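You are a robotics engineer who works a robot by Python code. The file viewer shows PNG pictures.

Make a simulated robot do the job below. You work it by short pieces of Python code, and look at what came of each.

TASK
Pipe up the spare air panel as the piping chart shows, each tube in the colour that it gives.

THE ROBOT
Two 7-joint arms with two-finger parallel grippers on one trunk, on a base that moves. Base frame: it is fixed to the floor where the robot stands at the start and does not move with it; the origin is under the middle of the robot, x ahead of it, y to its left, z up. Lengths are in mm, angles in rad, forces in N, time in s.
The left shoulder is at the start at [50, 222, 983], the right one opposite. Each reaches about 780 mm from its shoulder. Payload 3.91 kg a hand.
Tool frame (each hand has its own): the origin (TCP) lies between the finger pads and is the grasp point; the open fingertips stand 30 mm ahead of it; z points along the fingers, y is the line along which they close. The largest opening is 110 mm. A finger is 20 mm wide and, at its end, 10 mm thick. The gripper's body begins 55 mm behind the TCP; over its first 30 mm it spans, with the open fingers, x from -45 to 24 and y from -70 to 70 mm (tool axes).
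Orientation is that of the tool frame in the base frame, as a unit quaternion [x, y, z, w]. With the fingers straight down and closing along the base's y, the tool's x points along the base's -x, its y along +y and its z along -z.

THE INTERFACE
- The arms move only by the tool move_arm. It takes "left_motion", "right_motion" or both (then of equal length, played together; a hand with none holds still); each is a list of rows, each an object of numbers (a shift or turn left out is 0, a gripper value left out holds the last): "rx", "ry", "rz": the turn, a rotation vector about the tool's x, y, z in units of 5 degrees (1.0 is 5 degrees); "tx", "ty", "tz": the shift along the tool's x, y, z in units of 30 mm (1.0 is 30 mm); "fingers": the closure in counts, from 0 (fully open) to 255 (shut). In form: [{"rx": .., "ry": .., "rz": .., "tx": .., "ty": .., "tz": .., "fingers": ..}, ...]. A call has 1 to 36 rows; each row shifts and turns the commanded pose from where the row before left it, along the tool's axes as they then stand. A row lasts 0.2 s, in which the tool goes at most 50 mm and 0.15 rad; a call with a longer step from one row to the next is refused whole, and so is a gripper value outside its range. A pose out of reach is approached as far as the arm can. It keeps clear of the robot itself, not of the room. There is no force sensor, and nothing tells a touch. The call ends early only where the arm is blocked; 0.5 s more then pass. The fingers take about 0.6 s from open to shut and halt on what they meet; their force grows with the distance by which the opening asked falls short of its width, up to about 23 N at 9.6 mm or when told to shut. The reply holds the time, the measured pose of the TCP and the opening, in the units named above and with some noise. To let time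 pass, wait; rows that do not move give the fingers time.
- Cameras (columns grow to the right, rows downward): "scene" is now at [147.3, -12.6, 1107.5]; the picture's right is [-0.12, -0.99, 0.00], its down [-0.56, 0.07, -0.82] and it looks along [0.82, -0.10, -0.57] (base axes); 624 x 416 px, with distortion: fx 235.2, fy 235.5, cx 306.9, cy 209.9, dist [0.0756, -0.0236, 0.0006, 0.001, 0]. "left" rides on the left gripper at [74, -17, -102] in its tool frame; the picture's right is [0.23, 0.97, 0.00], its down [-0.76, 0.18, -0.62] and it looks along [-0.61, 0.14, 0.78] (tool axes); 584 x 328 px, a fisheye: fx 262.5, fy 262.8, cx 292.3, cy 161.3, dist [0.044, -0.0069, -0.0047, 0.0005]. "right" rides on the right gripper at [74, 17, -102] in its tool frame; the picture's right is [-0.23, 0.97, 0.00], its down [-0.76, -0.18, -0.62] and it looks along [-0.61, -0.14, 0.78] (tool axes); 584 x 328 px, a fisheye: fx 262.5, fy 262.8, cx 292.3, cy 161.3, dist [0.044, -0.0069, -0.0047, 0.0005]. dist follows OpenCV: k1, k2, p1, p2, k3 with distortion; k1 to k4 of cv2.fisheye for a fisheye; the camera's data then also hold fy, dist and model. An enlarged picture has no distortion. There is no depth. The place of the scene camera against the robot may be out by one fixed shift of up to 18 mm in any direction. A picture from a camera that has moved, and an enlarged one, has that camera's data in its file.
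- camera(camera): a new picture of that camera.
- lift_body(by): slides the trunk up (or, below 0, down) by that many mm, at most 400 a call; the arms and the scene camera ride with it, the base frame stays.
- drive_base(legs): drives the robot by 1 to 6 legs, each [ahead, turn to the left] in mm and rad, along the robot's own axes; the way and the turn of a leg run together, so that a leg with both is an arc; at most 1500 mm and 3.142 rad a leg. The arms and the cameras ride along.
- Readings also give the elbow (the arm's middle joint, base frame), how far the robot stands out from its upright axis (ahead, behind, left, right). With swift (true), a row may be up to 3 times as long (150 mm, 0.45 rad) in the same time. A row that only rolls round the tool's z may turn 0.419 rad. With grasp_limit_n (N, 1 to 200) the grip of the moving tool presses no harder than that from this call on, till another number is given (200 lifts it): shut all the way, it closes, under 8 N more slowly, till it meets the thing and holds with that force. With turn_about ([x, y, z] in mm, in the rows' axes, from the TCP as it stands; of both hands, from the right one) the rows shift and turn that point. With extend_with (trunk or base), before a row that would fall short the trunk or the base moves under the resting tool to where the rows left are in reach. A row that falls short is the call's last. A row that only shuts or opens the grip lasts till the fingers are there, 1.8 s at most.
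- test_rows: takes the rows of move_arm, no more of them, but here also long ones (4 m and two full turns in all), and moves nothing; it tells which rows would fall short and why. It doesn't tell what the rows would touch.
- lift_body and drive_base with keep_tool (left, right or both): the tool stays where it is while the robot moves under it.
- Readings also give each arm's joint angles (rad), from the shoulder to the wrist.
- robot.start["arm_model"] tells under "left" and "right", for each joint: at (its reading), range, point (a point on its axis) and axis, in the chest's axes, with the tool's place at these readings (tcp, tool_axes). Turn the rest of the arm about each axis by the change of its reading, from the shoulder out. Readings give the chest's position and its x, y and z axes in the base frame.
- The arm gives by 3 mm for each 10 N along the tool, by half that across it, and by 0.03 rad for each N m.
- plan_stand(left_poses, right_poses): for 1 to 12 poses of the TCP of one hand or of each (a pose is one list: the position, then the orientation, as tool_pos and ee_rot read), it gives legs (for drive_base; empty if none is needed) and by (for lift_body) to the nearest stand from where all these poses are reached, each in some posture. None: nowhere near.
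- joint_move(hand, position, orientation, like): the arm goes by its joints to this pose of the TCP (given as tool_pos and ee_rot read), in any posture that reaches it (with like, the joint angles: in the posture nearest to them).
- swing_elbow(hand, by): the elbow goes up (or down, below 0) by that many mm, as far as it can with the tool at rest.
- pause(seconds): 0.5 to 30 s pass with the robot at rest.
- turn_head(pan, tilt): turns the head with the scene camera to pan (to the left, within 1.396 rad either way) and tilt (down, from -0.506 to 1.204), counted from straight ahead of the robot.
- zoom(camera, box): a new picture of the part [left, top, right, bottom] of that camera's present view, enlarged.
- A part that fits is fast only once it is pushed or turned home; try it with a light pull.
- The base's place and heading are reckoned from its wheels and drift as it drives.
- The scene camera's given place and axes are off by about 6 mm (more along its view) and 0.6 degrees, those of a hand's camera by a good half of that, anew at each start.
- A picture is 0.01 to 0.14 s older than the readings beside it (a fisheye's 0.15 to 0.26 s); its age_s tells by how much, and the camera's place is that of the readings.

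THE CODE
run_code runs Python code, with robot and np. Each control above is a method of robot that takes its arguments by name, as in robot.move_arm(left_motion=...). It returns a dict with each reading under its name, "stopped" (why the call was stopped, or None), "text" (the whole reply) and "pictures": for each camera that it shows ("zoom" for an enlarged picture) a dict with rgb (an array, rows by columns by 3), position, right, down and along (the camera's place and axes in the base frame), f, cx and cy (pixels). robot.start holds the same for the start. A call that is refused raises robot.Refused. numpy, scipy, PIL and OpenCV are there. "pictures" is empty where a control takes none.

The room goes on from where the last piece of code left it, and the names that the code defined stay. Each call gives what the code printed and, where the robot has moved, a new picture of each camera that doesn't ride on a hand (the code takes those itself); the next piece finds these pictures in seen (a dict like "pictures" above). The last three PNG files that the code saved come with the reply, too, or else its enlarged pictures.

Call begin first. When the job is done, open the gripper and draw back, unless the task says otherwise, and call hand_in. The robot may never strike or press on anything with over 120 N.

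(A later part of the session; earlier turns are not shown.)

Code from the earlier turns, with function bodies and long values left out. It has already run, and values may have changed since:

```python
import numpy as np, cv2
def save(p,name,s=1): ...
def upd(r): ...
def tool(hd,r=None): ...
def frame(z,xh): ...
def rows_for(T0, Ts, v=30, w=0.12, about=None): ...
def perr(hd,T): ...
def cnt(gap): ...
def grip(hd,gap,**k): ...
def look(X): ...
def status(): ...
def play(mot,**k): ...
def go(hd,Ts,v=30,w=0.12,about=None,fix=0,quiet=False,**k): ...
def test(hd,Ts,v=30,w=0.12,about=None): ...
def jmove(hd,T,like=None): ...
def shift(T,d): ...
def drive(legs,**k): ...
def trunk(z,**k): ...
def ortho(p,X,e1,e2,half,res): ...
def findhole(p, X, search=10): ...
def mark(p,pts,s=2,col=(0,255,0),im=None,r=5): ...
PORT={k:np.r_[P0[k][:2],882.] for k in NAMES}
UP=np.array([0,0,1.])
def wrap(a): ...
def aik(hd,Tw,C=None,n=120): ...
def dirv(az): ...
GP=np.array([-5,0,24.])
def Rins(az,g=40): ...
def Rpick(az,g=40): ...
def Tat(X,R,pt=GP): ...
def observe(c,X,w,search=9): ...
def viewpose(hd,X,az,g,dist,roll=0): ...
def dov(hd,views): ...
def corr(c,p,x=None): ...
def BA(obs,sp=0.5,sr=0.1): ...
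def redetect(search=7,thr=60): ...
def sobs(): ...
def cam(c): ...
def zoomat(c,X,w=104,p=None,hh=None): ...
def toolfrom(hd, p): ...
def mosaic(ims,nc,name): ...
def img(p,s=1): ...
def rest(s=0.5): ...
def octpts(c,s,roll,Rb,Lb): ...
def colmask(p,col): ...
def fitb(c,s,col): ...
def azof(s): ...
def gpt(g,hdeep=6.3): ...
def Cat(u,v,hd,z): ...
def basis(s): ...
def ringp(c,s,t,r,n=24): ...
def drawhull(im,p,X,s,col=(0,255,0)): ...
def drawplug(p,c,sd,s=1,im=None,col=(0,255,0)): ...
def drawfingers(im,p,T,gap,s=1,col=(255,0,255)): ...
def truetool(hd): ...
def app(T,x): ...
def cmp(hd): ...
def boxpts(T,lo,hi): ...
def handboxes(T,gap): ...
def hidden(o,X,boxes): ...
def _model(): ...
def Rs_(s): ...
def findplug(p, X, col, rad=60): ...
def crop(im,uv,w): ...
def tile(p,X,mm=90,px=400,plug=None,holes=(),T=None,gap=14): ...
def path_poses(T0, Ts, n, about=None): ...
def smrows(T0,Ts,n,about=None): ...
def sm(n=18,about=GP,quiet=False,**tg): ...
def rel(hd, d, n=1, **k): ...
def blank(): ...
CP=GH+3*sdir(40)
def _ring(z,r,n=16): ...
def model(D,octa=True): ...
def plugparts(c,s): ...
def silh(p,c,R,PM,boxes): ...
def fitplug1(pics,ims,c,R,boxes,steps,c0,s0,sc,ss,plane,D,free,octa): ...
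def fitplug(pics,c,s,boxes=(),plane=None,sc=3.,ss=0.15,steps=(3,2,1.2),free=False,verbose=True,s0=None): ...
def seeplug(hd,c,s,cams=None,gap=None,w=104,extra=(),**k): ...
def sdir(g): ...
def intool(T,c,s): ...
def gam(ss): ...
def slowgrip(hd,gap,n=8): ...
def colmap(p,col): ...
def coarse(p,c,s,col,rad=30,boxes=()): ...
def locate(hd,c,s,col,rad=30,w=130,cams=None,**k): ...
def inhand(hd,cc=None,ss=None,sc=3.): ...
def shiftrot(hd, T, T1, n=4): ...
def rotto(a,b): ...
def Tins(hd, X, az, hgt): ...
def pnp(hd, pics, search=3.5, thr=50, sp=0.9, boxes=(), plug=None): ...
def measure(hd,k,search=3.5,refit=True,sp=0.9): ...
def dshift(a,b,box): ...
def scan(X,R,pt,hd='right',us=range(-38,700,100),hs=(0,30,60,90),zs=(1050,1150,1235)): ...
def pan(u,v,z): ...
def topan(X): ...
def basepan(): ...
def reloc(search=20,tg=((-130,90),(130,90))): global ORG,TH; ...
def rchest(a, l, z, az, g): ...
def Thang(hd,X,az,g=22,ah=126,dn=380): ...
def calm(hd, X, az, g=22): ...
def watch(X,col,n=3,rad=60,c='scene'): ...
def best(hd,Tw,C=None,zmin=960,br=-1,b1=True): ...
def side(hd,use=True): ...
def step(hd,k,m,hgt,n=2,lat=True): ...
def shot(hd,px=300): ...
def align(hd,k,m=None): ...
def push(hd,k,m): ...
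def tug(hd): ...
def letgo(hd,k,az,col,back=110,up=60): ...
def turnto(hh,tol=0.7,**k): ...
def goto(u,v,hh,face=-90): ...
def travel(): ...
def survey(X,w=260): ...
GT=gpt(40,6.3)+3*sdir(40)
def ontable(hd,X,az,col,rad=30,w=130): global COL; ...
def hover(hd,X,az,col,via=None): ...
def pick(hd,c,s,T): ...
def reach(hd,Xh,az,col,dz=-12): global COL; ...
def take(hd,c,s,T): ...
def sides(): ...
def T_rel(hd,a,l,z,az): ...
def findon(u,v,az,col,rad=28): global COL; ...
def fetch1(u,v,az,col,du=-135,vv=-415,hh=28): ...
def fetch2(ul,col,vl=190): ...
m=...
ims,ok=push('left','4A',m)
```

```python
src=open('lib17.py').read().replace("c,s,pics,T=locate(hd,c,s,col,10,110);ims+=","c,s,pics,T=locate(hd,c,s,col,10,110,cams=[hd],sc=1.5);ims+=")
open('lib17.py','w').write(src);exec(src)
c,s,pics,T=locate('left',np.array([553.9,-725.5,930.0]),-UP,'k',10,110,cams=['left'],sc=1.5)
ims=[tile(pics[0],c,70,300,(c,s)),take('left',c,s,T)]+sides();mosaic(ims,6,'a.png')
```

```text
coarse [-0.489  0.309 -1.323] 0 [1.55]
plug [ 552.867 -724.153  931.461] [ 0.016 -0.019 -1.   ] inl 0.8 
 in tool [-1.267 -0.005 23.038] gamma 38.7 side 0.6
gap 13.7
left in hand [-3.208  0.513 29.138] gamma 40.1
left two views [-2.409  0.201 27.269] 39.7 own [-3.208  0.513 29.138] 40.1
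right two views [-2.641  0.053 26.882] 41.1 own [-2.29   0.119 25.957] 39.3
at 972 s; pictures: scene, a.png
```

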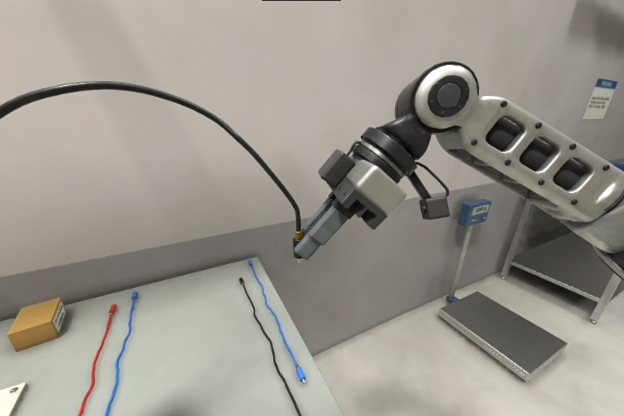

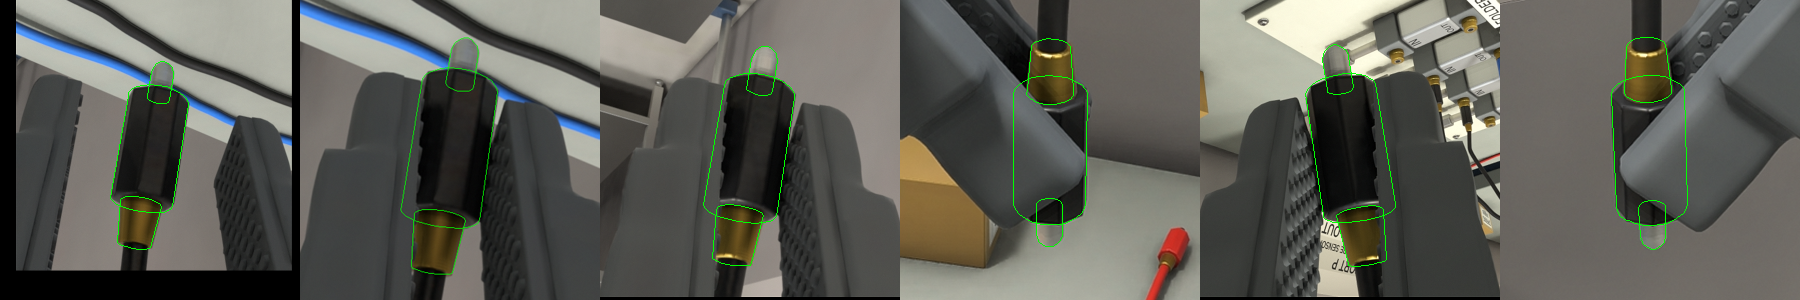

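```python
goto(-35,-412,0);reloc();look(pan(30,100,950))
for az in(0,8,15):print(az,best('left',Tins('left',PORT['2B'],az,-15)),best('left',Tins('left',pan(-15,-60,864),az,50)))
A=[Tins('left',pan(-90,-70,864),-50,230),Tins('left',pan(-25,-70,864),-10,110),Tins('left',pan(-14,-55,864),8,40)]
print(test('left',A))
sm(30,left=A,right=Tins('right',pan(190,0,864),70,220));rest(1);status()
save(cam('right'),'r.png');save(cam('left'),'l.png')
```

```text
base [ -46.8 -417.5    0.7]
reloc [-7.329  7.709  0.014] n 16 inl 16
reloc [-0.001 -0.001  0.   ] n 16 inl 16
base [ -45.8 -408.7   -0.1]
0 (array([ 1.218,  0.166, -1.893,  1.756,  0.45 , -1.439,  1.861]), 0.57, array([ 470.013,  225.248, 1126.455])) (array([ 1.537, -0.023, -2.048,  2.108,  0.738, -1.627,  2.291]), 0.38, array([ 484.849,  168.222, 1215.697]))
8 (array([ 1.238,  0.095, -1.91 ,  1.695,  0.518, -1.512,  1.984]), 0.49, array([ 471.2  ,  203.737, 1131.173])) (array([ 1.557, -0.092, -2.046,  2.042,  0.845, -1.665,  2.41 ]), 0.31, array([ 480.716,  148.023, 1221.678]))
15 (array([ 1.259,  0.031, -1.929,  1.631,  0.592, -1.561,  2.089]), 0.43, array([ 471.325,  184.952, 1136.738])) (array([ 1.502, -0.112, -1.999,  1.978,  0.882, -1.75 ,  2.452]), 0.26, array([ 478.015,  142.108, 1206.409]))
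left hand would fall short: row 5, 6, 7, 8, 9, 10, 11, 12 (row 5: joint 4 at its end (1 is at the shoulder); short by 11.0 mm and 0.035 rad; another posture of the arm reaches the last pose; with extend_with the robot looks for a place from which the rows are in reach)
left err [ -17.197  -96.299 -180.514] 52.62 q [1.246, 0.785, -1.056, 2.508, 1.138, -1.464, 0.838]
right err [  6.895 -59.792 -70.632] 1.8 q [1.389, 1.232, -0.969, 2.082, 1.991, -1.319, -0.361]
left [ 466.3   37.4 1126. ] z [ 0.403 -0.488 -0.774] x [-0.496  0.594 -0.633] gap 13.7 q [1.246, 0.787, -1.056, 2.508, 1.138, -1.463, 0.836] el [427.9, 402.0, 1173.7]
right [ 487.6 -224.4 1195.2] z [ 0.261  0.589 -0.765] x [-0.315 -0.697 -0.644] gap 13.4 q [1.389, 1.232, -0.969, 2.082, 1.991, -1.319, -0.361] el [235.0, -506.4, 1222.9]
base [119.5, 9.0, -0.101] chest [120.3, 6.3, 1234.9] trunk [-477.0, 6.0] clock 992.0
at 992 s; pictures: scene, r.png, l.png
```

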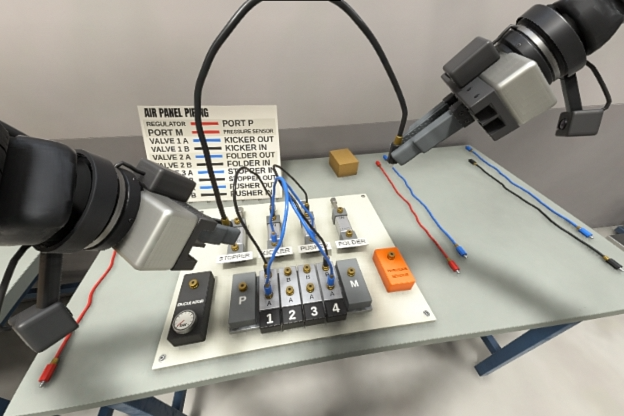

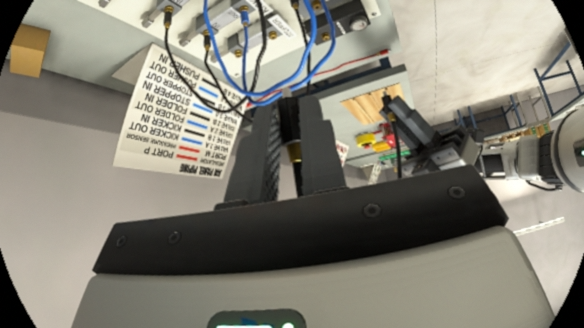

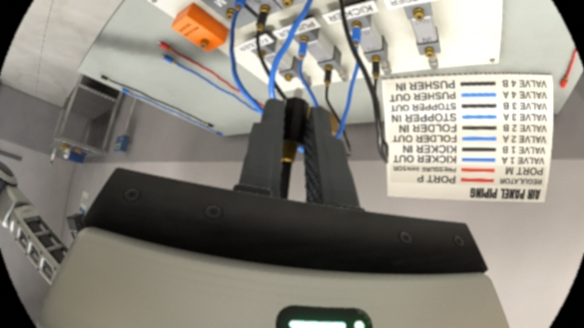

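```python
A=[Tins('left',pan(-10,-55,864),-50,150),Tins('left',pan(-5,-60,864),-35,60),Tins('left',pan(-14,-55,864),6,35)]
t=robot.test_rows(left_motion=smrows(tool('left'),A,26,GP))['text'];print(t)
if 'every' in t:
    sm(26,left=A,right=Tins('right',pan(190,0,864),70,200));rest(1);status()
save(cam('left'),'l.png')
```

```text
every row is in reach
left err [-0.22  -1.927  0.686] 0.38 q [0.778, 0.108, -1.531, 2.025, 0.094, -1.988, 1.648]
right err [-0.605 -1.192 -1.132] 0.28 q [1.131, 1.417, -1.044, 2.037, 1.991, -1.107, -0.7]
left [449.3 -56.2 940.1] z [ 0.643  0.006 -0.766] x [-0.766 -0.006 -0.643] gap 13.7 q [0.778, 0.108, -1.531, 2.026, 0.096, -1.988, 1.648] el [402.7, 213.0, 1021.9]
right [ 495.1 -282.6 1106.2] z [ 0.286  0.59  -0.755] x [-0.328 -0.679 -0.656] gap 13.4 q [1.133, 1.415, -1.044, 2.037, 1.991, -1.107, -0.698] el [181.0, -515.3, 1216.1]
base [119.5, 9.0, -0.101] chest [120.2, 6.3, 1235.1] trunk [-477.0, 6.0] clock 998.2
at 998 s; pictures: scene, l.png
```

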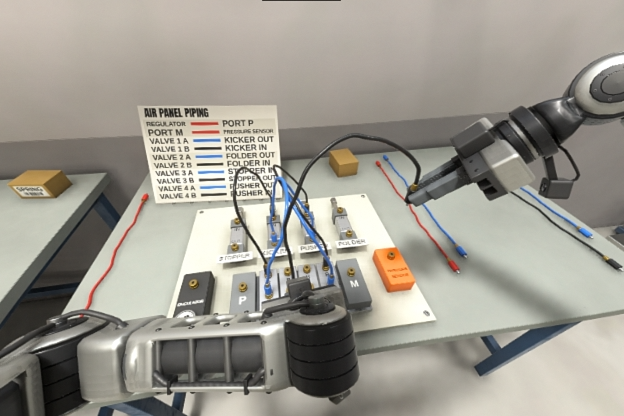

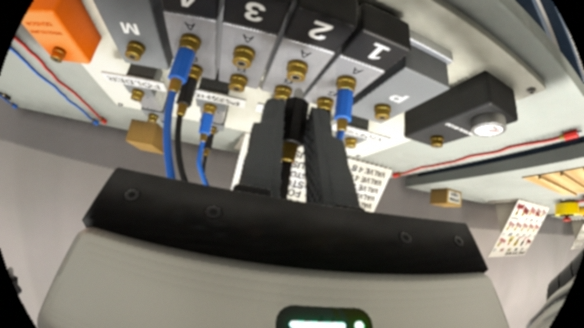

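```python
r=upd(robot.swing_elbow(hand='left',by=90));print(r['stopped'],r['left_joint angles'])
sm(18,left=Tins('left',PORT['2B'],8,18))
sm(6,left=Tins('left',PORT['2B'],8,9));rest(1)
m=align('left','2B');mosaic([m['im'],img(m['zw']).resize((400,400)),img(zoomat('right',pan(0,20,950),200)).resize((400,400))],3,'m.png')
```

```text
None [1.143, 0.072, -1.81, 2.026, 0.463, -1.883, 2.035]
left err [ 0.451  0.124 -0.833] 0.33 q [1.204, 0.133, -1.772, 1.772, 0.496, -1.621, 1.88]
left err [-0.349  0.224 -0.633] 0.48 q [1.187, 0.126, -1.775, 1.742, 0.489, -1.609, 1.88]
 in hand moved [0.279 0.127 0.148] dgamma 0.0
 pnp ['2B', '2A', '3A', '2B', '3B', 'SO'] [ 0.117 -1.731  0.164] [-0.017 -0.014 -0.076] rms 0.59
 tip-port [-0.745 -0.633  8.787] tilt [-0.356  0.114] target seen True
 in hand moved [ 0.107 -0.02   0.066] dgamma 1.7
 pnp ['2B', '2A', '3A', '2B', '3B', 'SO'] [-0.169 -1.647 -0.58 ] [-0.031  0.023 -0.137] rms 0.68
 tip-port [-0.177  0.532  4.896] tilt [-0.432  0.243] target seen True
 in hand moved [-0.139 -0.105 -0.068] dgamma -0.9
 pnp ['2B', '2A', '3A', '2B', '3B', 'SO'] [ 0.194 -1.722 -0.212] [-0.014  0.005 -0.088] rms 0.58
 tip-port [ 0.263 -1.212  6.216] tilt [-0.361  0.104] target seen True
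 in hand moved [-0.088 -0.019 -0.049] dgamma -1.4
 pnp ['2B', '2A', '3A', '2B', '3B', 'SO'] [ 0.883 -0.564 -0.565] [-0.022  0.025 -0.105] rms 0.58
 tip-port [-0.446  0.111  6.296] tilt [-0.452  0.244] target seen True
 in hand moved [0.231 0.123 0.12 ] dgamma 1.9
 pnp ['2B', '2A', '3A', '2B', '3B'] [-0.441 -1.307 -1.073] [-0.043  0.087 -0.104] rms 0.78
 tip-port [0.249 0.336 4.191] tilt [-0.423  0.175] target seen True
at 1011 s; pictures: scene, m.png
```

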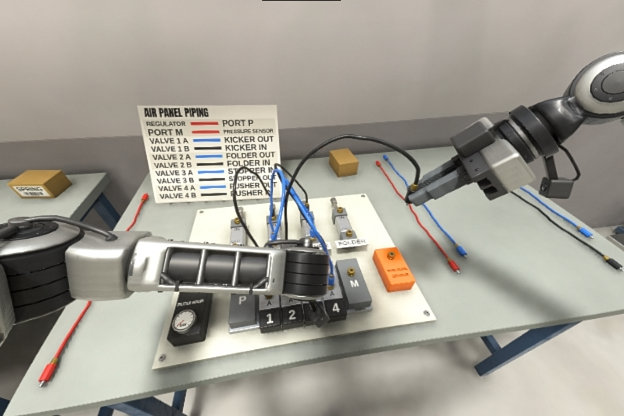

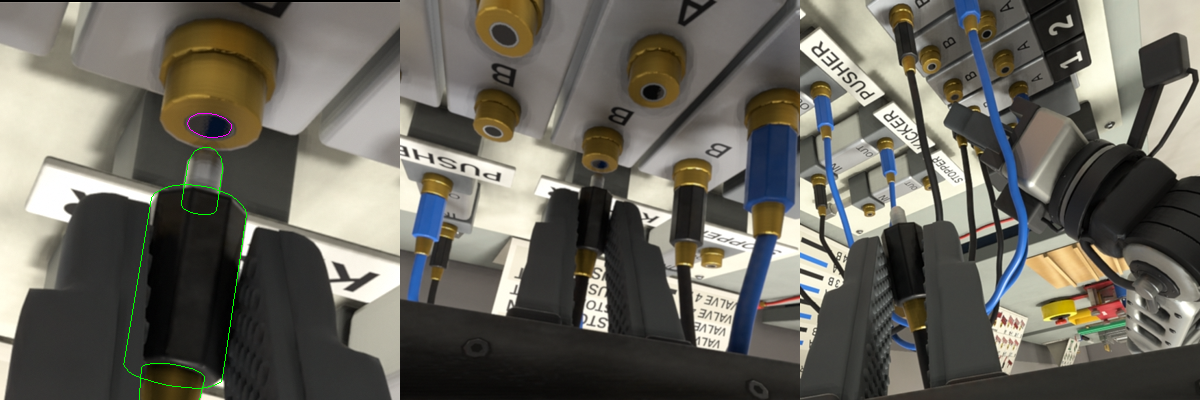

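```python
ims,ok=push('left','2B',m)
if ok:
    ims.append(tug('left'));ims.append(letgo('left','2B',8,'k',back=70,up=10));rest(1);status()
    img(zoomat('right',pan(0,20,950),220)).save('r.png')
mosaic(ims,5,'m.png')
```

```text
cmd 5 depth 3.0
  cmd 9 depth 3.2
  cmd 12 depth 8.6
  cmd 15 depth 10.0
  cmd 18 depth 10.3
  pull moved 0.6
left [443.8 -63.3 926.5] z [ 0.636  0.03  -0.771] x [-0.771 -0.036 -0.636] gap 21.8 q [1.107, 0.033, -1.824, 1.969, 0.447, -1.89, 2.07] el [454.0, 187.6, 1098.2]
right [ 495.7 -282.7 1104.9] z [ 0.287  0.589 -0.755] x [-0.328 -0.68  -0.655] gap 13.5 q [1.133, 1.414, -1.044, 2.033, 1.991, -1.107, -0.7] el [183.6, -513.9, 1219.0]
base [119.5, 9.0, -0.101] chest [121.2, 6.6, 1234.3] trunk [-477.0, 6.0] clock 1024.8
at 1025 s; pictures: scene, r.png, m.png
```

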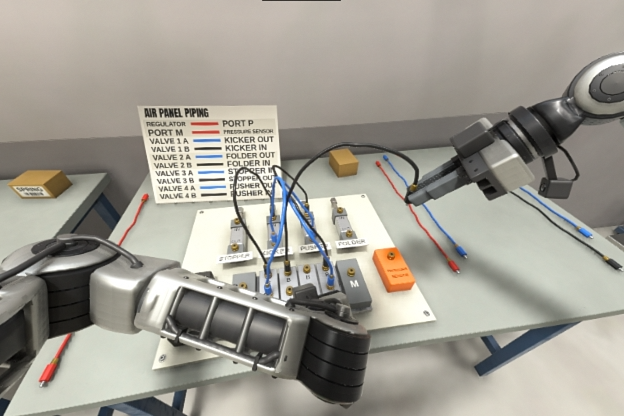

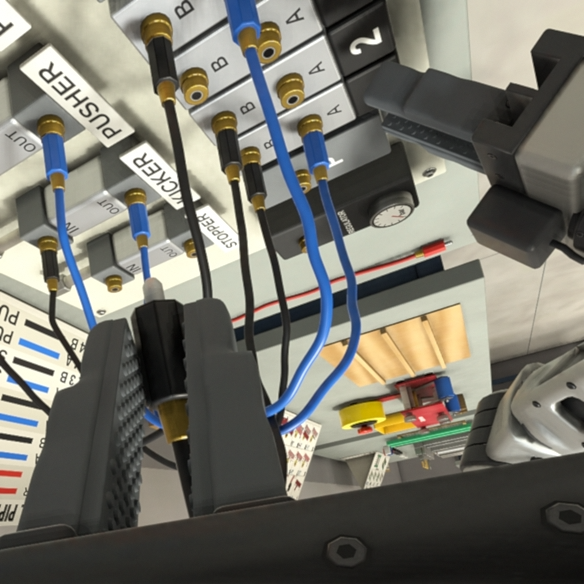

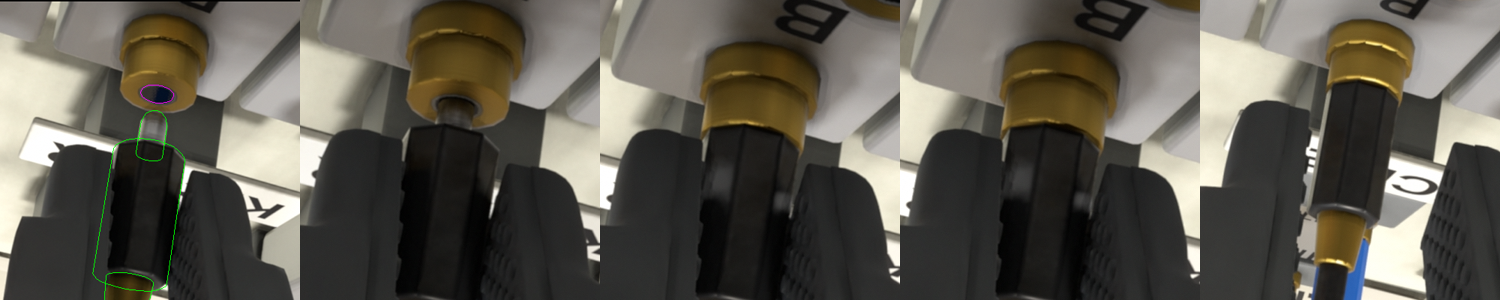

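```python
def smt(n,**tg):
    for hd,A in tg.items():
        A=[A] if isinstance(A,np.ndarray) else A
        t=robot.test_rows(**{hd+'_motion':smrows(tool(hd),A,n,GP)[:36]})['text']
        if 'every row' not in t:print('NOT RUN',t);return False
    return sm(n,**tg)
Pl=lambda u,v,z,az,g=40:Tat(pan(u,v,z),Rins(az,g),CP)
smt(16,left=[Pl(-5,-65,950,-30),Pl(-20,-70,990,-70)]) and smt(20,left=[Pl(-200,-70,1020,-85),Pl(-290,0,1100,-70)])
smt(16,right=Tins('right',pan(200,40,864),70,80));rest(1);ims=[img(zoomat('scene',pan(40,100,950),240))]
print(best('right',Tins('right',PORT['FI'],70,-15)))
smt(24,right=[Tins('right',pan(230,190,864),70,70),Tins('right',PORT['FI'],70,40)]);rest(1);ims.append(img(zoomat('scene',pan(40,100,950),240)));mosaic(ims,2,'m.png')
```

```text
left err [ 0.668 -0.977 -1.033] 0.21 q [1.74, 0.597, -2.068, 2.3, 0.853, -0.609, 0.845]
left err [-0.135  1.663  1.367] 0.34 q [1.995, 1.435, -1.937, 2.007, 2.117, -1.063, -0.782]
right err [ 0.708 -0.005 -0.332] 0.28 q [0.915, 1.264, -1.141, 1.792, 1.911, -0.918, -0.949]
(array([ 1.229,  0.383, -1.682,  0.396,  2.457, -1.05 , -1.571]), 0.36, array([ 404.916, -338.243, 1139.767]))
right err [-1.821  0.588 -1.156] 0.09 q [1.176, 0.503, -1.176, 0.67, 1.899, -1.147, -1.299]
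at 1044 s; pictures: scene, m.png
```

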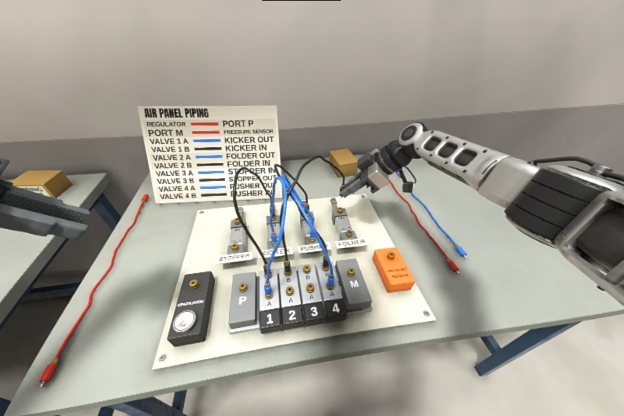

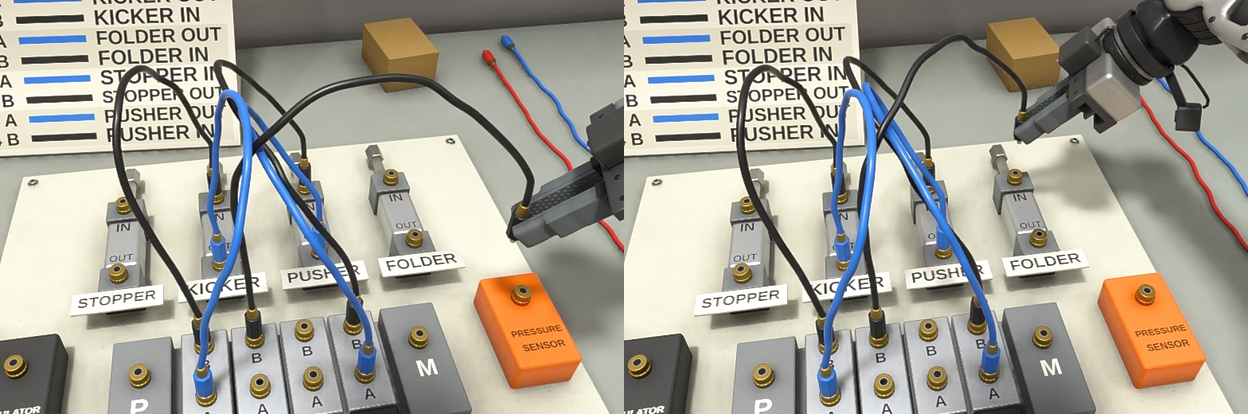

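```python
def finish(hd,k,az,col,back=110,up=60):
    sm(7,quiet=True,**{hd:Tins(hd,PORT[k],az,9)});rest()
    m=align(hd,k)
    if k not in m['ks'] or np.linalg.norm(m['e'][:2])>1.4:
        mosaic([m['im'],img(m['zw']).resize((400,400))],2,'m.png');print('NOT ALIGNED');return False
    ims,ok=push(hd,k,m)
    if ok: ims.append(tug(hd));ims.append(letgo(hd,k,az,col,back,up))
    mosaic(ims,5,'m.png');return ok
smt(10,right=Tins('right',PORT['FI'],52,25))
finish('right','FI',52,'k',back=100,up=70)
```

```text
right err [ 0.415 -0.128  1.244] 0.33 q [1.114, 0.663, -1.286, 1.04, 1.766, -0.81, -0.801]
 in hand moved [ 0.447 -0.078  0.256] dgamma 0.3
 pnp ['FI', 'FI'] [ 0.342 -0.614 -0.127] [-0.02  -0.001 -0.028] rms 0.3
 tip-port [-0.594 -1.373  9.976] tilt [-0.196 -0.149] target seen True
 in hand moved [0.004 0.019 0.005] dgamma 0.5
 pnp ['FI', 'FI'] [-0.115  0.579  0.302] [ 0.025 -0.013  0.021] rms 0.29
 tip-port [ 0.021 -0.243  5.157] tilt [-0.14  -0.115] target seen True
  cmd 5 depth 1.9
  cmd 9 depth 2.2
  cmd 12 depth 2.3
  cmd 15 depth 2.6
  cmd 18 depth 10.3
  pull moved 0.4
at 1062 s; pictures: scene, m.png
```

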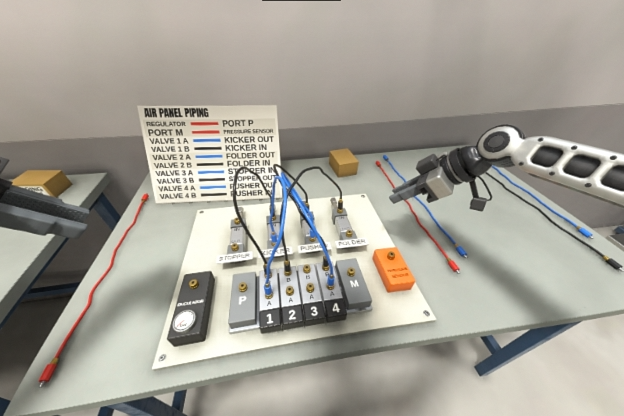

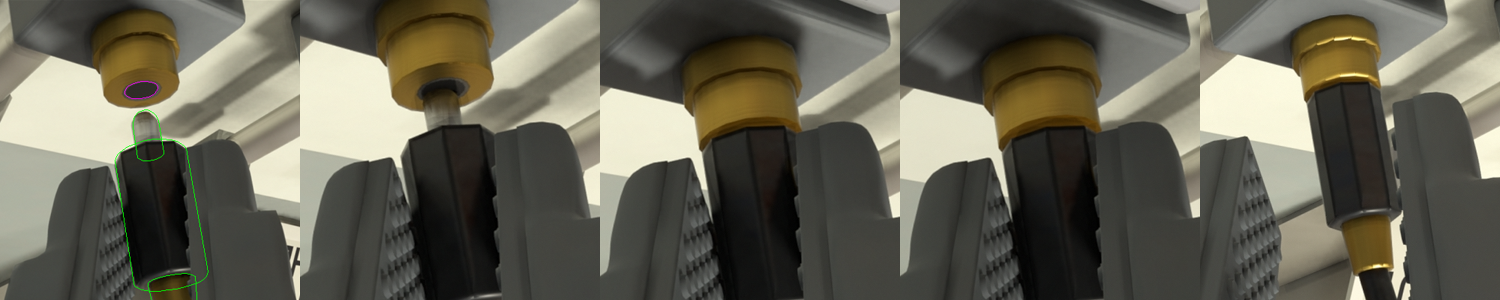

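```python
src=open('lib13.py').read()
src=src.replace("""        if i==0:
            ims.append(shot(hd))
""","""        if i<2 and dep<3.2:
            R=tool(hd)[:3,:3];a=unit(np.r_[R[:2,2],0])*1.5;b=R[:,1]*1.2;P=[0*a,-a,-a,a,a,b,-b,0*a]
            play({hd:[dict(zip(('tx','ty','tz'),map(float,R.T@(q-p)/30))) for p,q in zip(P,P[1:])]});rest();dep=z0-ST[hd+'_tool_pos'][2]-h0;print('  wiggled, depth',round(dep,1))
        if i==3 and dep<3.2:print('STUCK');break
        if i==0:
            ims.append(shot(hd))
""")
open('lib13.py','w').write(src);exec(src)
smt(20,left=rchest(400,250,1260,-50,40),right=rchest(400,-250,1260,50,40))
fetch1(798,-14,187,'k')
```

```text
left err [-1.959  0.719 -0.629] 0.37 q [2.335, 1.389, -1.726, 2.014, 2.08, -1.351, -0.14]
right err [-2.348  3.114 -0.529] 0.14 q [1.58, 1.342, -0.885, 2.014, 1.974, -1.491, -0.072]
base [ 651.6 -406.    28. ]
scene 0.01 [797.652  17.833 808.997] 183.5
every row is in reach
right err [-0.753  1.007  0.441] 0.29 q [0.981, 0.934, -1.461, 1.157, 1.901, -1.813, 0.606]
score 0.24 pan [793.547  33.392 809.094] az 179.1
at 1090 s; pictures: scene, m.png
```

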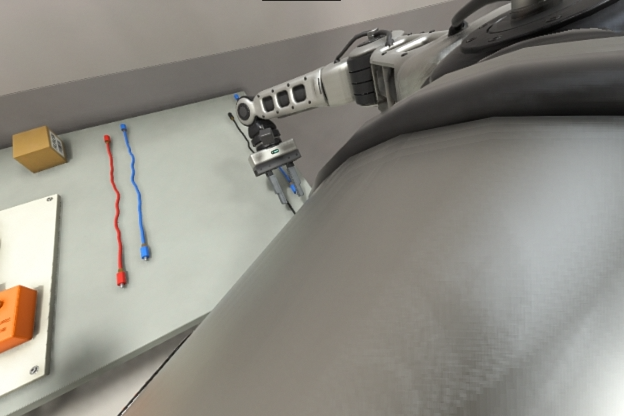

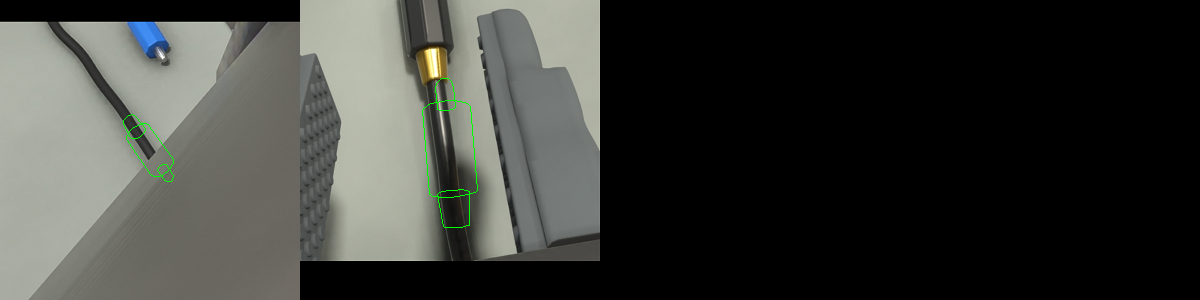

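```python
ims,o=hover('right',pan(793,-13,809),183,'k')
if o and o[3]>0.95 and abs(intool(o[2],o[0],o[1])[0][1])<3: ims.append(pick('right',*o[:3]))
mosaic(ims,4,'m.png')
```

```text
right err [-0.384 -0.644 -0.556] 0.25 q [0.929, 1.005, -1.433, 1.339, 1.915, -1.749, 0.714]
score 1.12 pan [796.753 -10.461 807.91 ] az 182.1
score 1.09 pan [797.58  -10.161 807.939] az 182.2
(array([-13.109,   0.059,  35.157]), array([0.636, 0.003, 0.772])) [0.887, 0.972, -1.48, 1.276, 1.908, -1.676, 0.66]
gap 13.5 13.5
right in hand [-4.104  0.052 26.603] gamma 39.7
at 1104 s; pictures: scene, m.png
```

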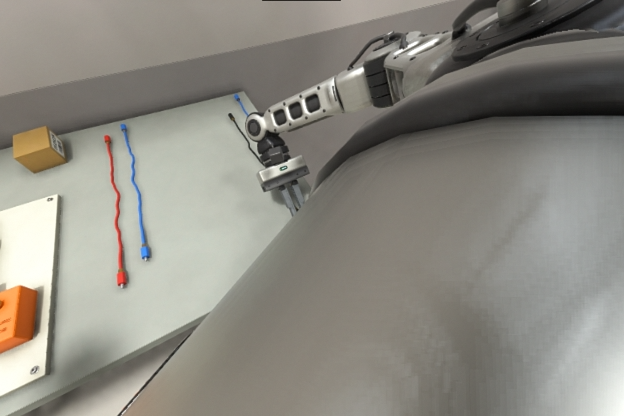

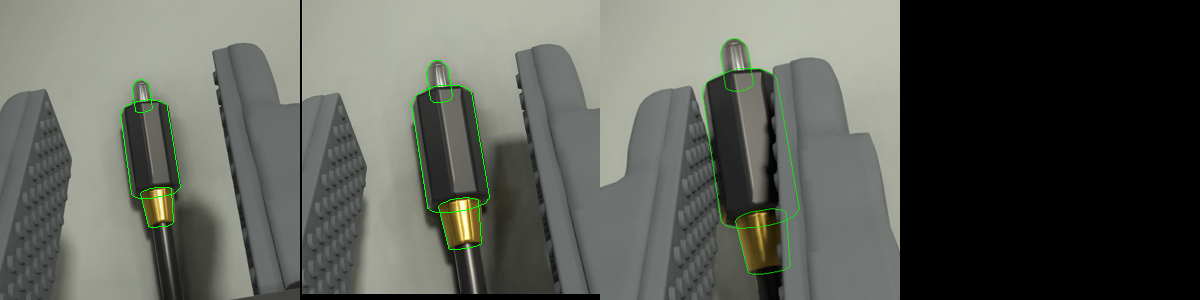

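```python
o=fetch2(730,'k')
```

```text
[[-4.272 -3.795 -3.439  1.13 ]
 [-4.272 -3.795 -3.439  1.131]]
coarse [-4.56  -3.294 -0.876] [1.8, 1.8] [1.64, 1.13]
plug [ 552.839 -746.988  929.785] [ 0.004  0.005 -1.   ] inl 0.62 
 in tool [-72.543  -3.442  79.477] gamma 40.1 side 0.5
coarse [ 0.828  0.472 -0.133] 0 [1.57]
plug [ 554.074 -747.368  931.566] [ 0.005  0.011 -1.   ] inl 0.8 
 in tool [-1.091  0.531 26.185] gamma 40.2 side 0.0
at 1147 s; pictures: scene, m.png
```

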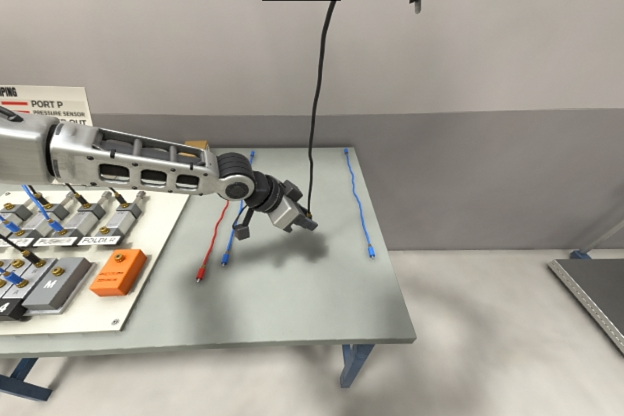

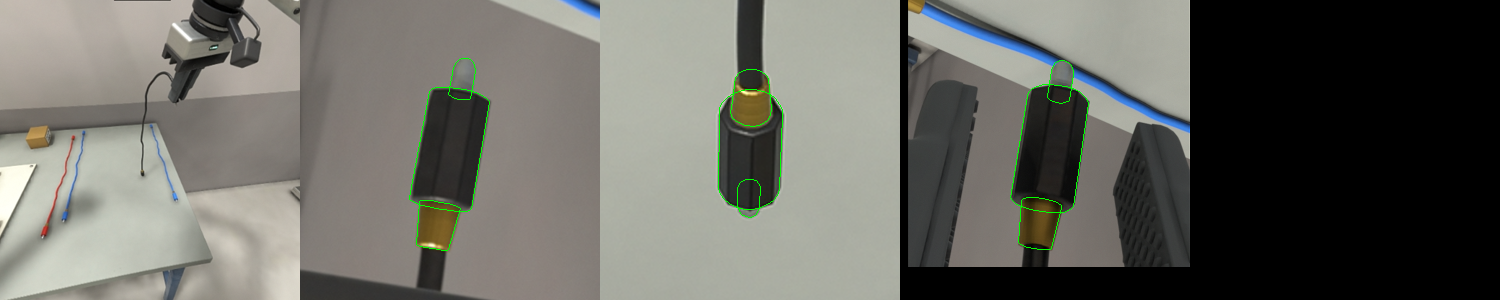

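```python
ims=[take('left',*o)]+sides();mosaic(ims,5,'a.png')
goto(25,-414,0);reloc();look(pan(0,100,950))
print(best('right',Tins('right',PORT['3B'],-8,-15)),best('left',Tins('left',PORT['SO'],-70,-15)))
smt(18,right=Tins('right',pan(30,-55,864),72,180),left=Tins('left',pan(-200,0,864),-72,270)) and \
smt(24,right=[Tins('right',pan(5,-60,864),55,100),Tins('right',pan(5,-62,864),35,55),Tins('right',pan(14,-55,864),-6,35)],left=Tins('left',pan(-190,0,864),-70,200))
rest(1);status();save(cam('right'),'r.png')
```

```text
gap 13.4
left in hand [-1.43   0.445 26.889] gamma 40.6
left two views [-0.983  0.403 25.736] 39.7 own [-1.43   0.445 26.889] 40.6
right two views [-4.385  0.074 27.278] 41.3 own [-4.104  0.052 26.603] 39.7
base [  35.2 -405.6    1.6]
reloc [3.139 8.183 0.013] n 13 inl 13
reloc [-0.    -0.001  0.   ] n 13 inl 13
base [  38.2 -408.4    0.8]
(array([ 1.258,  0.107, -1.968,  1.705,  0.5  , -1.495,  2.04 ]), 0.51, array([ 424.165, -329.744, 1140.926])) (array([ 0.937,  0.755, -1.207,  1.24 ,  1.784, -0.909, -1.064]), 1.08, array([ 380.382,  323.613, 1109.753]))
right err [-0.266 -1.53  -1.554] 0.14 q [1.286, 0.775, -1.312, 2.304, 1.271, -1.051, 0.279]
left err [-1.246  1.42  -0.309] 0.56 q [1.897, 1.356, -1.656, 1.951, 2.154, -1.206, -0.698]
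right err [0.009 1.601 0.146] 0.39 q [0.696, 0.14, -1.496, 2.03, -0.014, -1.963, 1.585]
left err [ 0.918 -1.103  0.191] 0.44 q [1.751, 1.381, -1.737, 2.025, 2.049, -1.012, -0.728]
left [ 535.3  138.  1105.2] z [ 0.16  -0.621 -0.767] x [-0.198  0.741 -0.642] gap 12.9 q [1.751, 1.381, -1.737, 2.023, 2.049, -1.012, -0.728] el [273.0, 427.2, 1252.2]
right [447.9 -76.  938.6] z [ 0.646 -0.124 -0.753] x [-0.738  0.149 -0.658] gap 13.4 q [0.696, 0.141, -1.497, 2.03, -0.014, -1.963, 1.585] el [336.8, -331.4, 1013.6]
base [114.6, -72.0, -0.071] chest [111.1, -70.0, 1242.0] trunk [-483.0, -1.0] clock 1182.7
at 1183 s; pictures: scene, a.png, r.png
```

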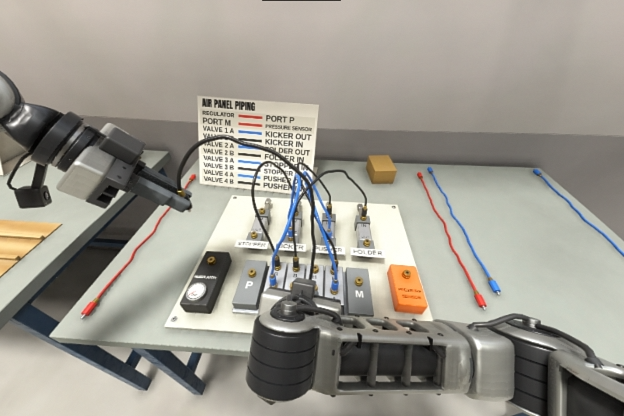

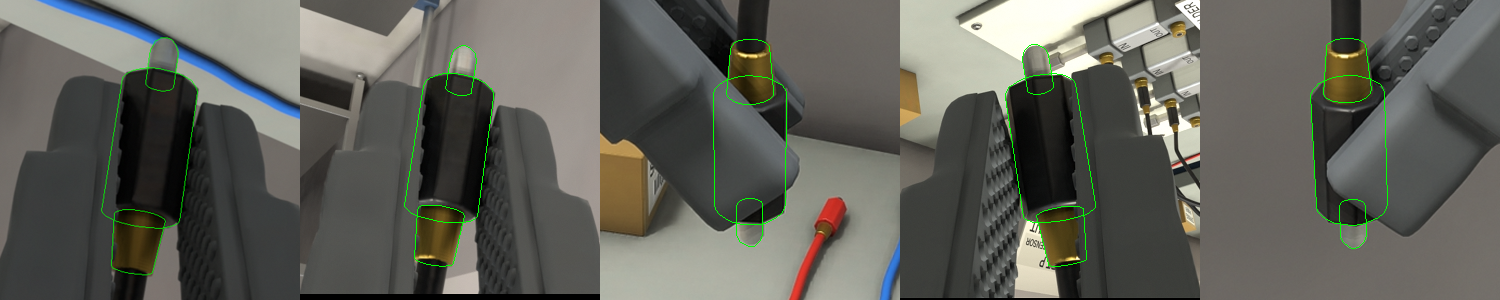

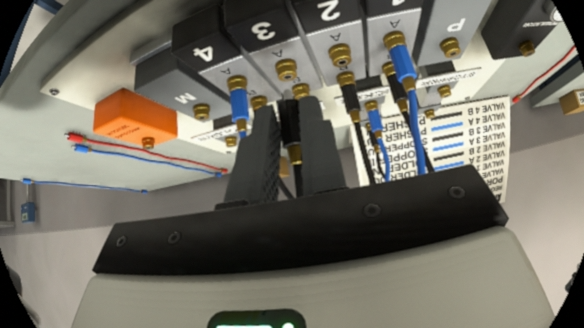

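```python
r=upd(robot.swing_elbow(hand='right',by=90));print(r['stopped'],r['right_joint angles'])
smt(18,right=Tins('right',PORT['3B'],-8,18));rest(1)
finish('right','3B',-8,'k',back=70,up=10)
```

```text
None [1.112, 0.103, -1.82, 2.032, 0.398, -1.883, 2.03]
right err [-0.489 -0.465 -0.812] 0.53 q [1.169, 0.155, -1.775, 1.772, 0.429, -1.632, 1.885]
 in hand moved [0.047 0.078 0.039] dgamma -0.8
 pnp ['2A', '3A'] [-2.054  0.419 -1.526] [ 0.032  0.109 -0.008] rms 1.08
 tip-port [-0.879 -0.128  8.271] tilt [-0.268  0.12 ] target seen False
 in hand moved [ 0.019 -0.011  0.01 ] dgamma -0.5
 pnp ['3B', '2A', '3A', '3B'] [-0.637  1.137  0.136] [ 0.017 -0.003  0.043] rms 0.48
 tip-port [ 0.635 -0.259  5.165] tilt [-0.268  0.173] target seen True
 in hand moved [-0.022 -0.024 -0.016] dgamma -1.1
 pnp ['3B', '2A', '3A', '3B'] [-1.141  1.413 -0.9  ] [0.046 0.074 0.058] rms 0.73
 tip-port [-0.404  0.485  5.171] tilt [-0.252  0.203] target seen True
 in hand moved [0.031 0.006 0.019] dgamma -0.5
 pnp ['3B', '2A', '3A', '3B'] [ 0.317 -0.299 -0.317] [0.021 0.033 0.014] rms 0.32
 tip-port [ 0.426 -0.197  5.362] tilt [-0.226  0.105] target seen True
 in hand moved [-0.011  0.003 -0.006] dgamma -0.7
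 pnp ['3B', '2A', '3A', '3B'] [ 0.1    0.604 -0.572] [0.037 0.039 0.027] rms 0.35
 tip-port [-0.513 -0.291  5.224] tilt [-0.28   0.183] target seen True
  cmd 5 depth 3.1
  wiggled, depth 3.1
  cmd 9 depth 5.4
  cmd 12 depth 5.6
  cmd 15 depth 10.2
  cmd 18 depth 10.4
  pull moved 0.8
at 1211 s; pictures: scene, m.png
```

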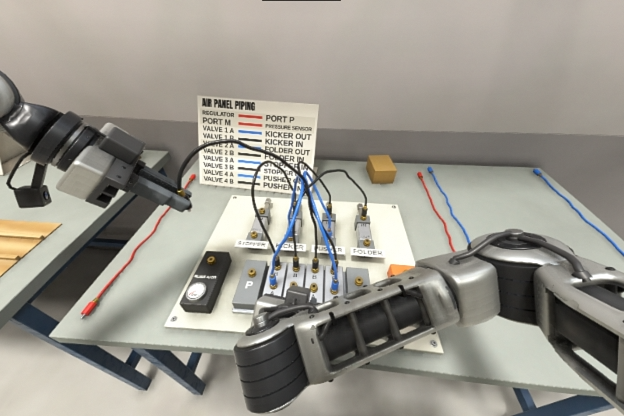

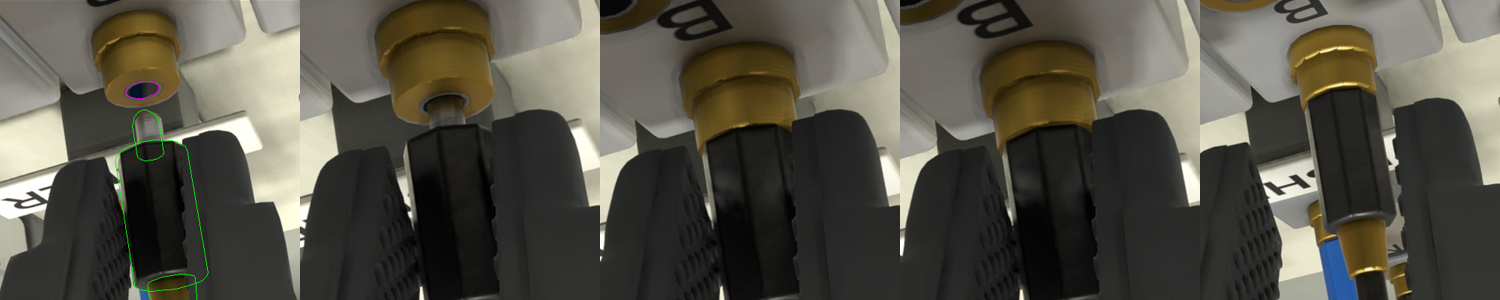

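```python
smt(16,right=[Pl(5,-65,950,30),Pl(20,-70,990,70)]) and smt(20,right=[Pl(200,-70,1020,85),Pl(290,0,1100,70)])
smt(16,left=Tins('left',pan(-205,30,864),-72,80))
smt(20,left=[Tins('left',pan(-220,125,864),-75,50),Tins('left',PORT['SO'],-75,25)]);rest(1)
img(zoomat('scene',pan(-40,100,950),240),1.6).save('a.png')
```

```text
right err [-0.195 -2.124 -0.533] 0.31 q [1.737, 0.611, -2.11, 2.286, 0.81, -0.578, 0.862]
right err [-0.472  0.174 -1.633] 0.2 q [2.044, 1.45, -1.99, 1.988, 2.119, -1.073, -0.803]
left err [-0.028 -0.867  1.491] 0.16 q [1.482, 1.241, -1.838, 1.782, 2.1, -0.773, -1.061]
left err [-0.812  1.583  0.238] 0.25 q [1.386, 0.784, -1.836, 1.255, 2.292, -0.789, -1.26]
at 1228 s; pictures: scene, a.png
```

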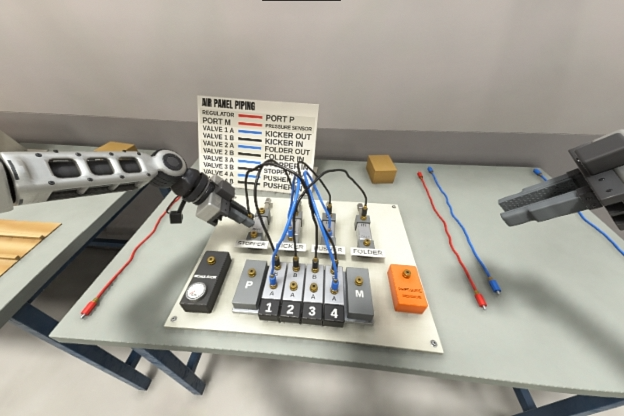

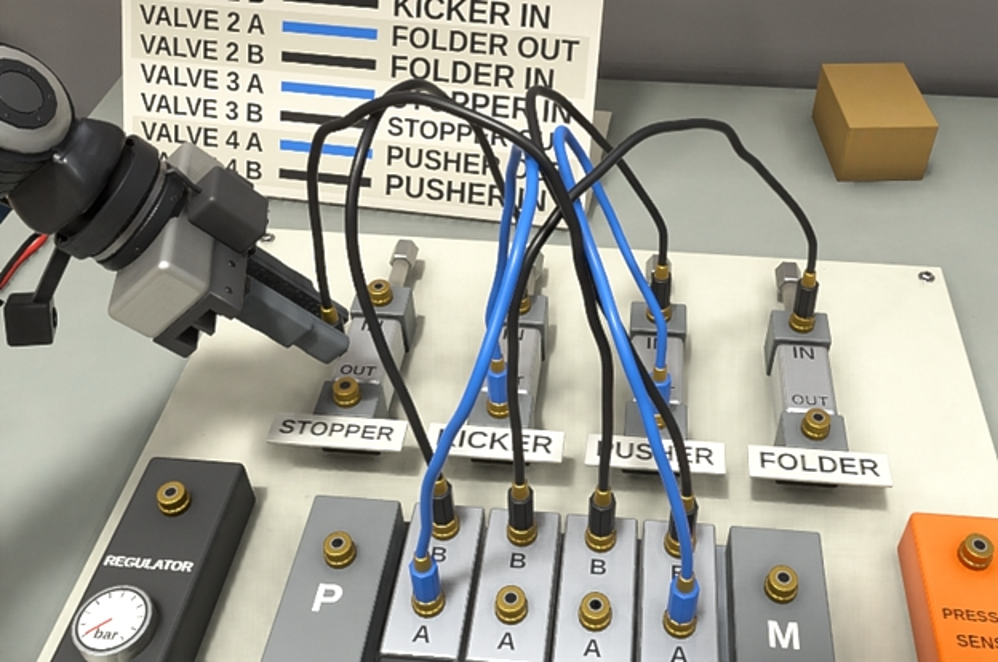

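```python
finish('left','SO',-75,'k',back=110,up=70)
```

```text
in hand moved [ 0.132 -0.145  0.097] dgamma 0.7
 pnp ['SO', 'SO', 'SI'] [-0.106  1.537 -0.45 ] [ 0.061 -0.026  0.038] rms 0.63
 tip-port [-0.347  0.449  8.178] tilt [-0.066  0.088] target seen True
 in hand moved [0.021 0.001 0.012] dgamma 0.8
 pnp ['SO', 'SO', 'SI'] [ 0.007  0.18  -0.434] [ 0.031  0.005 -0.011] rms 0.23
 tip-port [-0.511  1.196  5.293] tilt [0.017 0.105] target seen True
 in hand moved [-0.018 -0.043 -0.005] dgamma 0.6
 pnp ['SO', 'SO', 'SI'] [-0.492  0.334 -0.788] [ 0.055  0.008 -0.04 ] rms 0.46
 tip-port [-0.487 -1.122  6.305] tilt [-0.059  0.102] target seen True
 in hand moved [ 0.013  0.071 -0.002] dgamma 0.7
 pnp ['SO', 'SO', 'SI'] [-0.339  0.235  0.312] [-0.017 -0.036 -0.006] rms 0.3
 tip-port [ 0.726 -0.323  6.001] tilt [-0.069  0.055] target seen True
 in hand moved [-0.009 -0.024 -0.002] dgamma 0.6
 pnp ['SO', 'SO', 'SI'] [ 0.021  0.203 -0.73 ] [ 0.049 -0.003 -0.03 ] rms 0.39
 tip-port [-0.687  0.076  4.844] tilt [-0.075  0.149] target seen True
  cmd 5 depth 1.4
  wiggled, depth 1.6
  cmd 9 depth 3.3
  cmd 12 depth 3.5
  cmd 15 depth 9.1
  pull moved 0.2
at 1250 s; pictures: scene, m.png
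```

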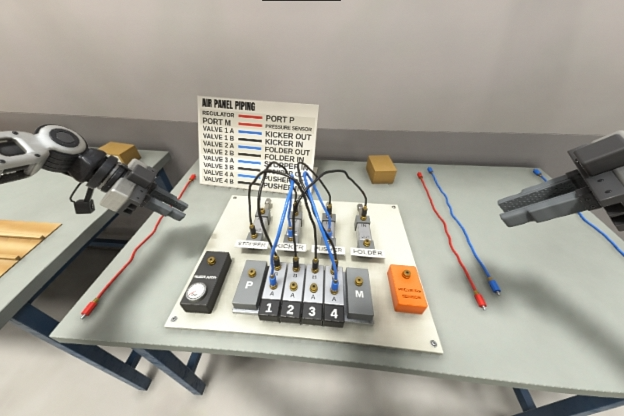

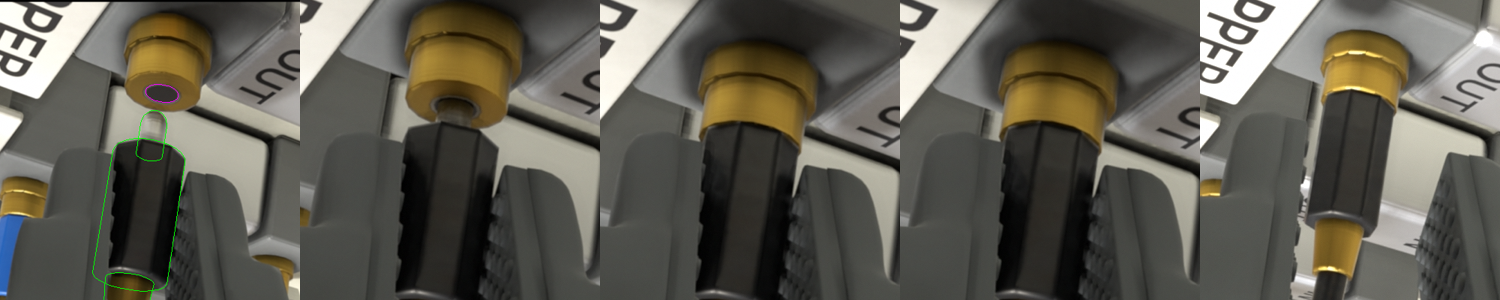

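```python
smt(20,left=[shift(tool('left'),UP*200+dirv(90)*40),rchest(400,250,1260,-50,40)],right=rchest(400,-250,1260,50,40))
X,az,im=findon(838,90,185,'b',40);X2,az2,im2=findon(452,74,186,'b');X3,az3,im3=findon(405,31,175,'r');X4,az4,im4=findon(-468,-50,182,'r',70)
mosaic([im,im2,im3,im4],4,'m.png');B4=(topan(X),az);B2=(topan(X2),az2);RR=(topan(X3),az3);RL=(topan(X4),az4)
for du in(-200,-140,-80):
    print(du,[(hh,(best('right',Tat(X,Rpick(az),GT),Cat(B4[0][0]+du,-408,hh,1236),b1=False,zmin=930) or [0,0])[1]) for hh in(28,36,44,52)])
```

```text
left err [-0.473  0.787  0.671] 0.26 q [2.073, 1.391, -1.468, 2.028, 2.032, -1.363, -0.119]
right err [2.564 1.217 2.271] 0.35 q [2.354, 1.391, -1.782, 2.018, 2.079, -1.323, -0.169]
scene 1.35 [834.67   81.766 808.796] 178.0
scene 1.37 [452.167  67.647 808.853] 179.3
scene 1.56 [403.651  27.073 808.74 ] 179.8
scene 1.7 [-468.969  -68.892  808.714] 180.5
-200 [(28, 0.25), (36, 0.37), (44, 0.44), (52, 0.47)]
-140 [(28, 0.26), (36, 0.38), (44, 0.45), (52, 0.49)]
-80 [(28, 0.19), (36, 0.38), (44, 0.45), (52, 0.49)]
at 1260 s; pictures: scene, m.png
```

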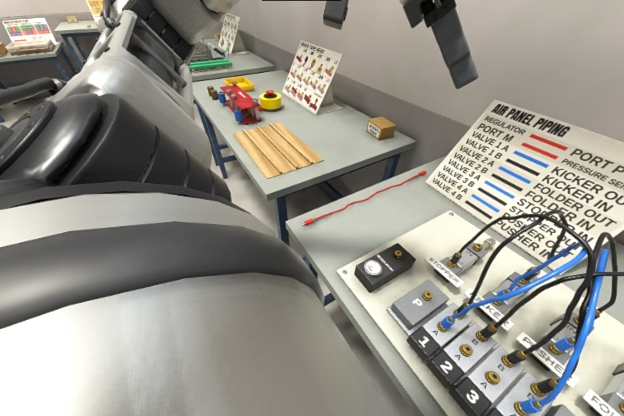

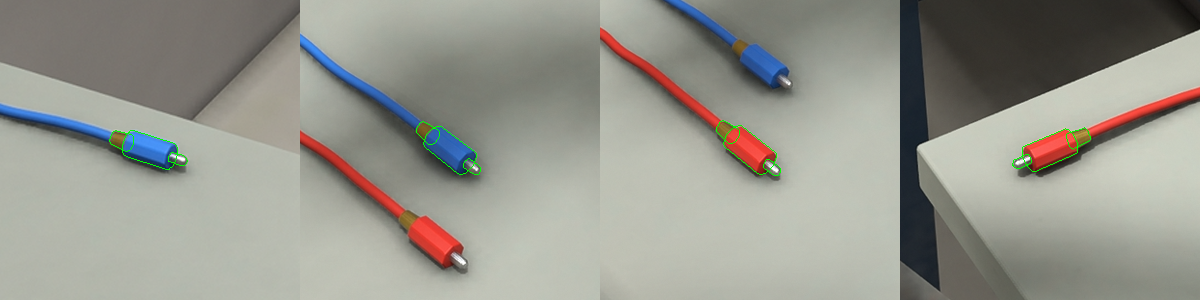

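```python
src=open('lib17.py').read()
src=src.replace("    c,s=fitplug([z],c,dirv(az),plane=(np.array([0,0,809.]),UP,0.3)","    if q<0.8:print('not seen by the head camera');return X,az,tile(z,X,160,300)\n    c,s=fitplug([z],c,dirv(az),plane=(np.array([0,0,809.]),UP,0.3)")
src=src.replace("def fetch2(ul,col,vl=190):","def fetch2(ul,col,vl=190,du=0):").replace("Tat(pan(p[0],max","Tat(pan(p[0]+du,max")
open('lib17.py','w').write(src);exec(src)
fetch1(834.5,84,179,'b',du=-135,vv=-412,hh=38)
```

```text
base [ 707.7 -405.9   38. ]
scene 1.42 [828.094  92.12  808.835] 180.6
every row is in reach
right err [ 1.754 -0.019  0.579] 0.33 q [1.253, 0.906, -2.082, 0.833, 2.353, -1.691, 0.372]
score 1.7 pan [827.852  92.113 808.947] az 180.3
score 1.62 pan [827.556  92.195 808.881] az 180.5
(array([-13.007,  -1.116,  35.54 ]), array([0.639, 0.   , 0.769])) [1.155, 0.852, -2.054, 0.752, 2.368, -1.653, 0.332]
gap 13.6 13.6
right in hand [-2.4    0.231 25.667] gamma 39.6
at 1293 s; pictures: scene, m.png
```

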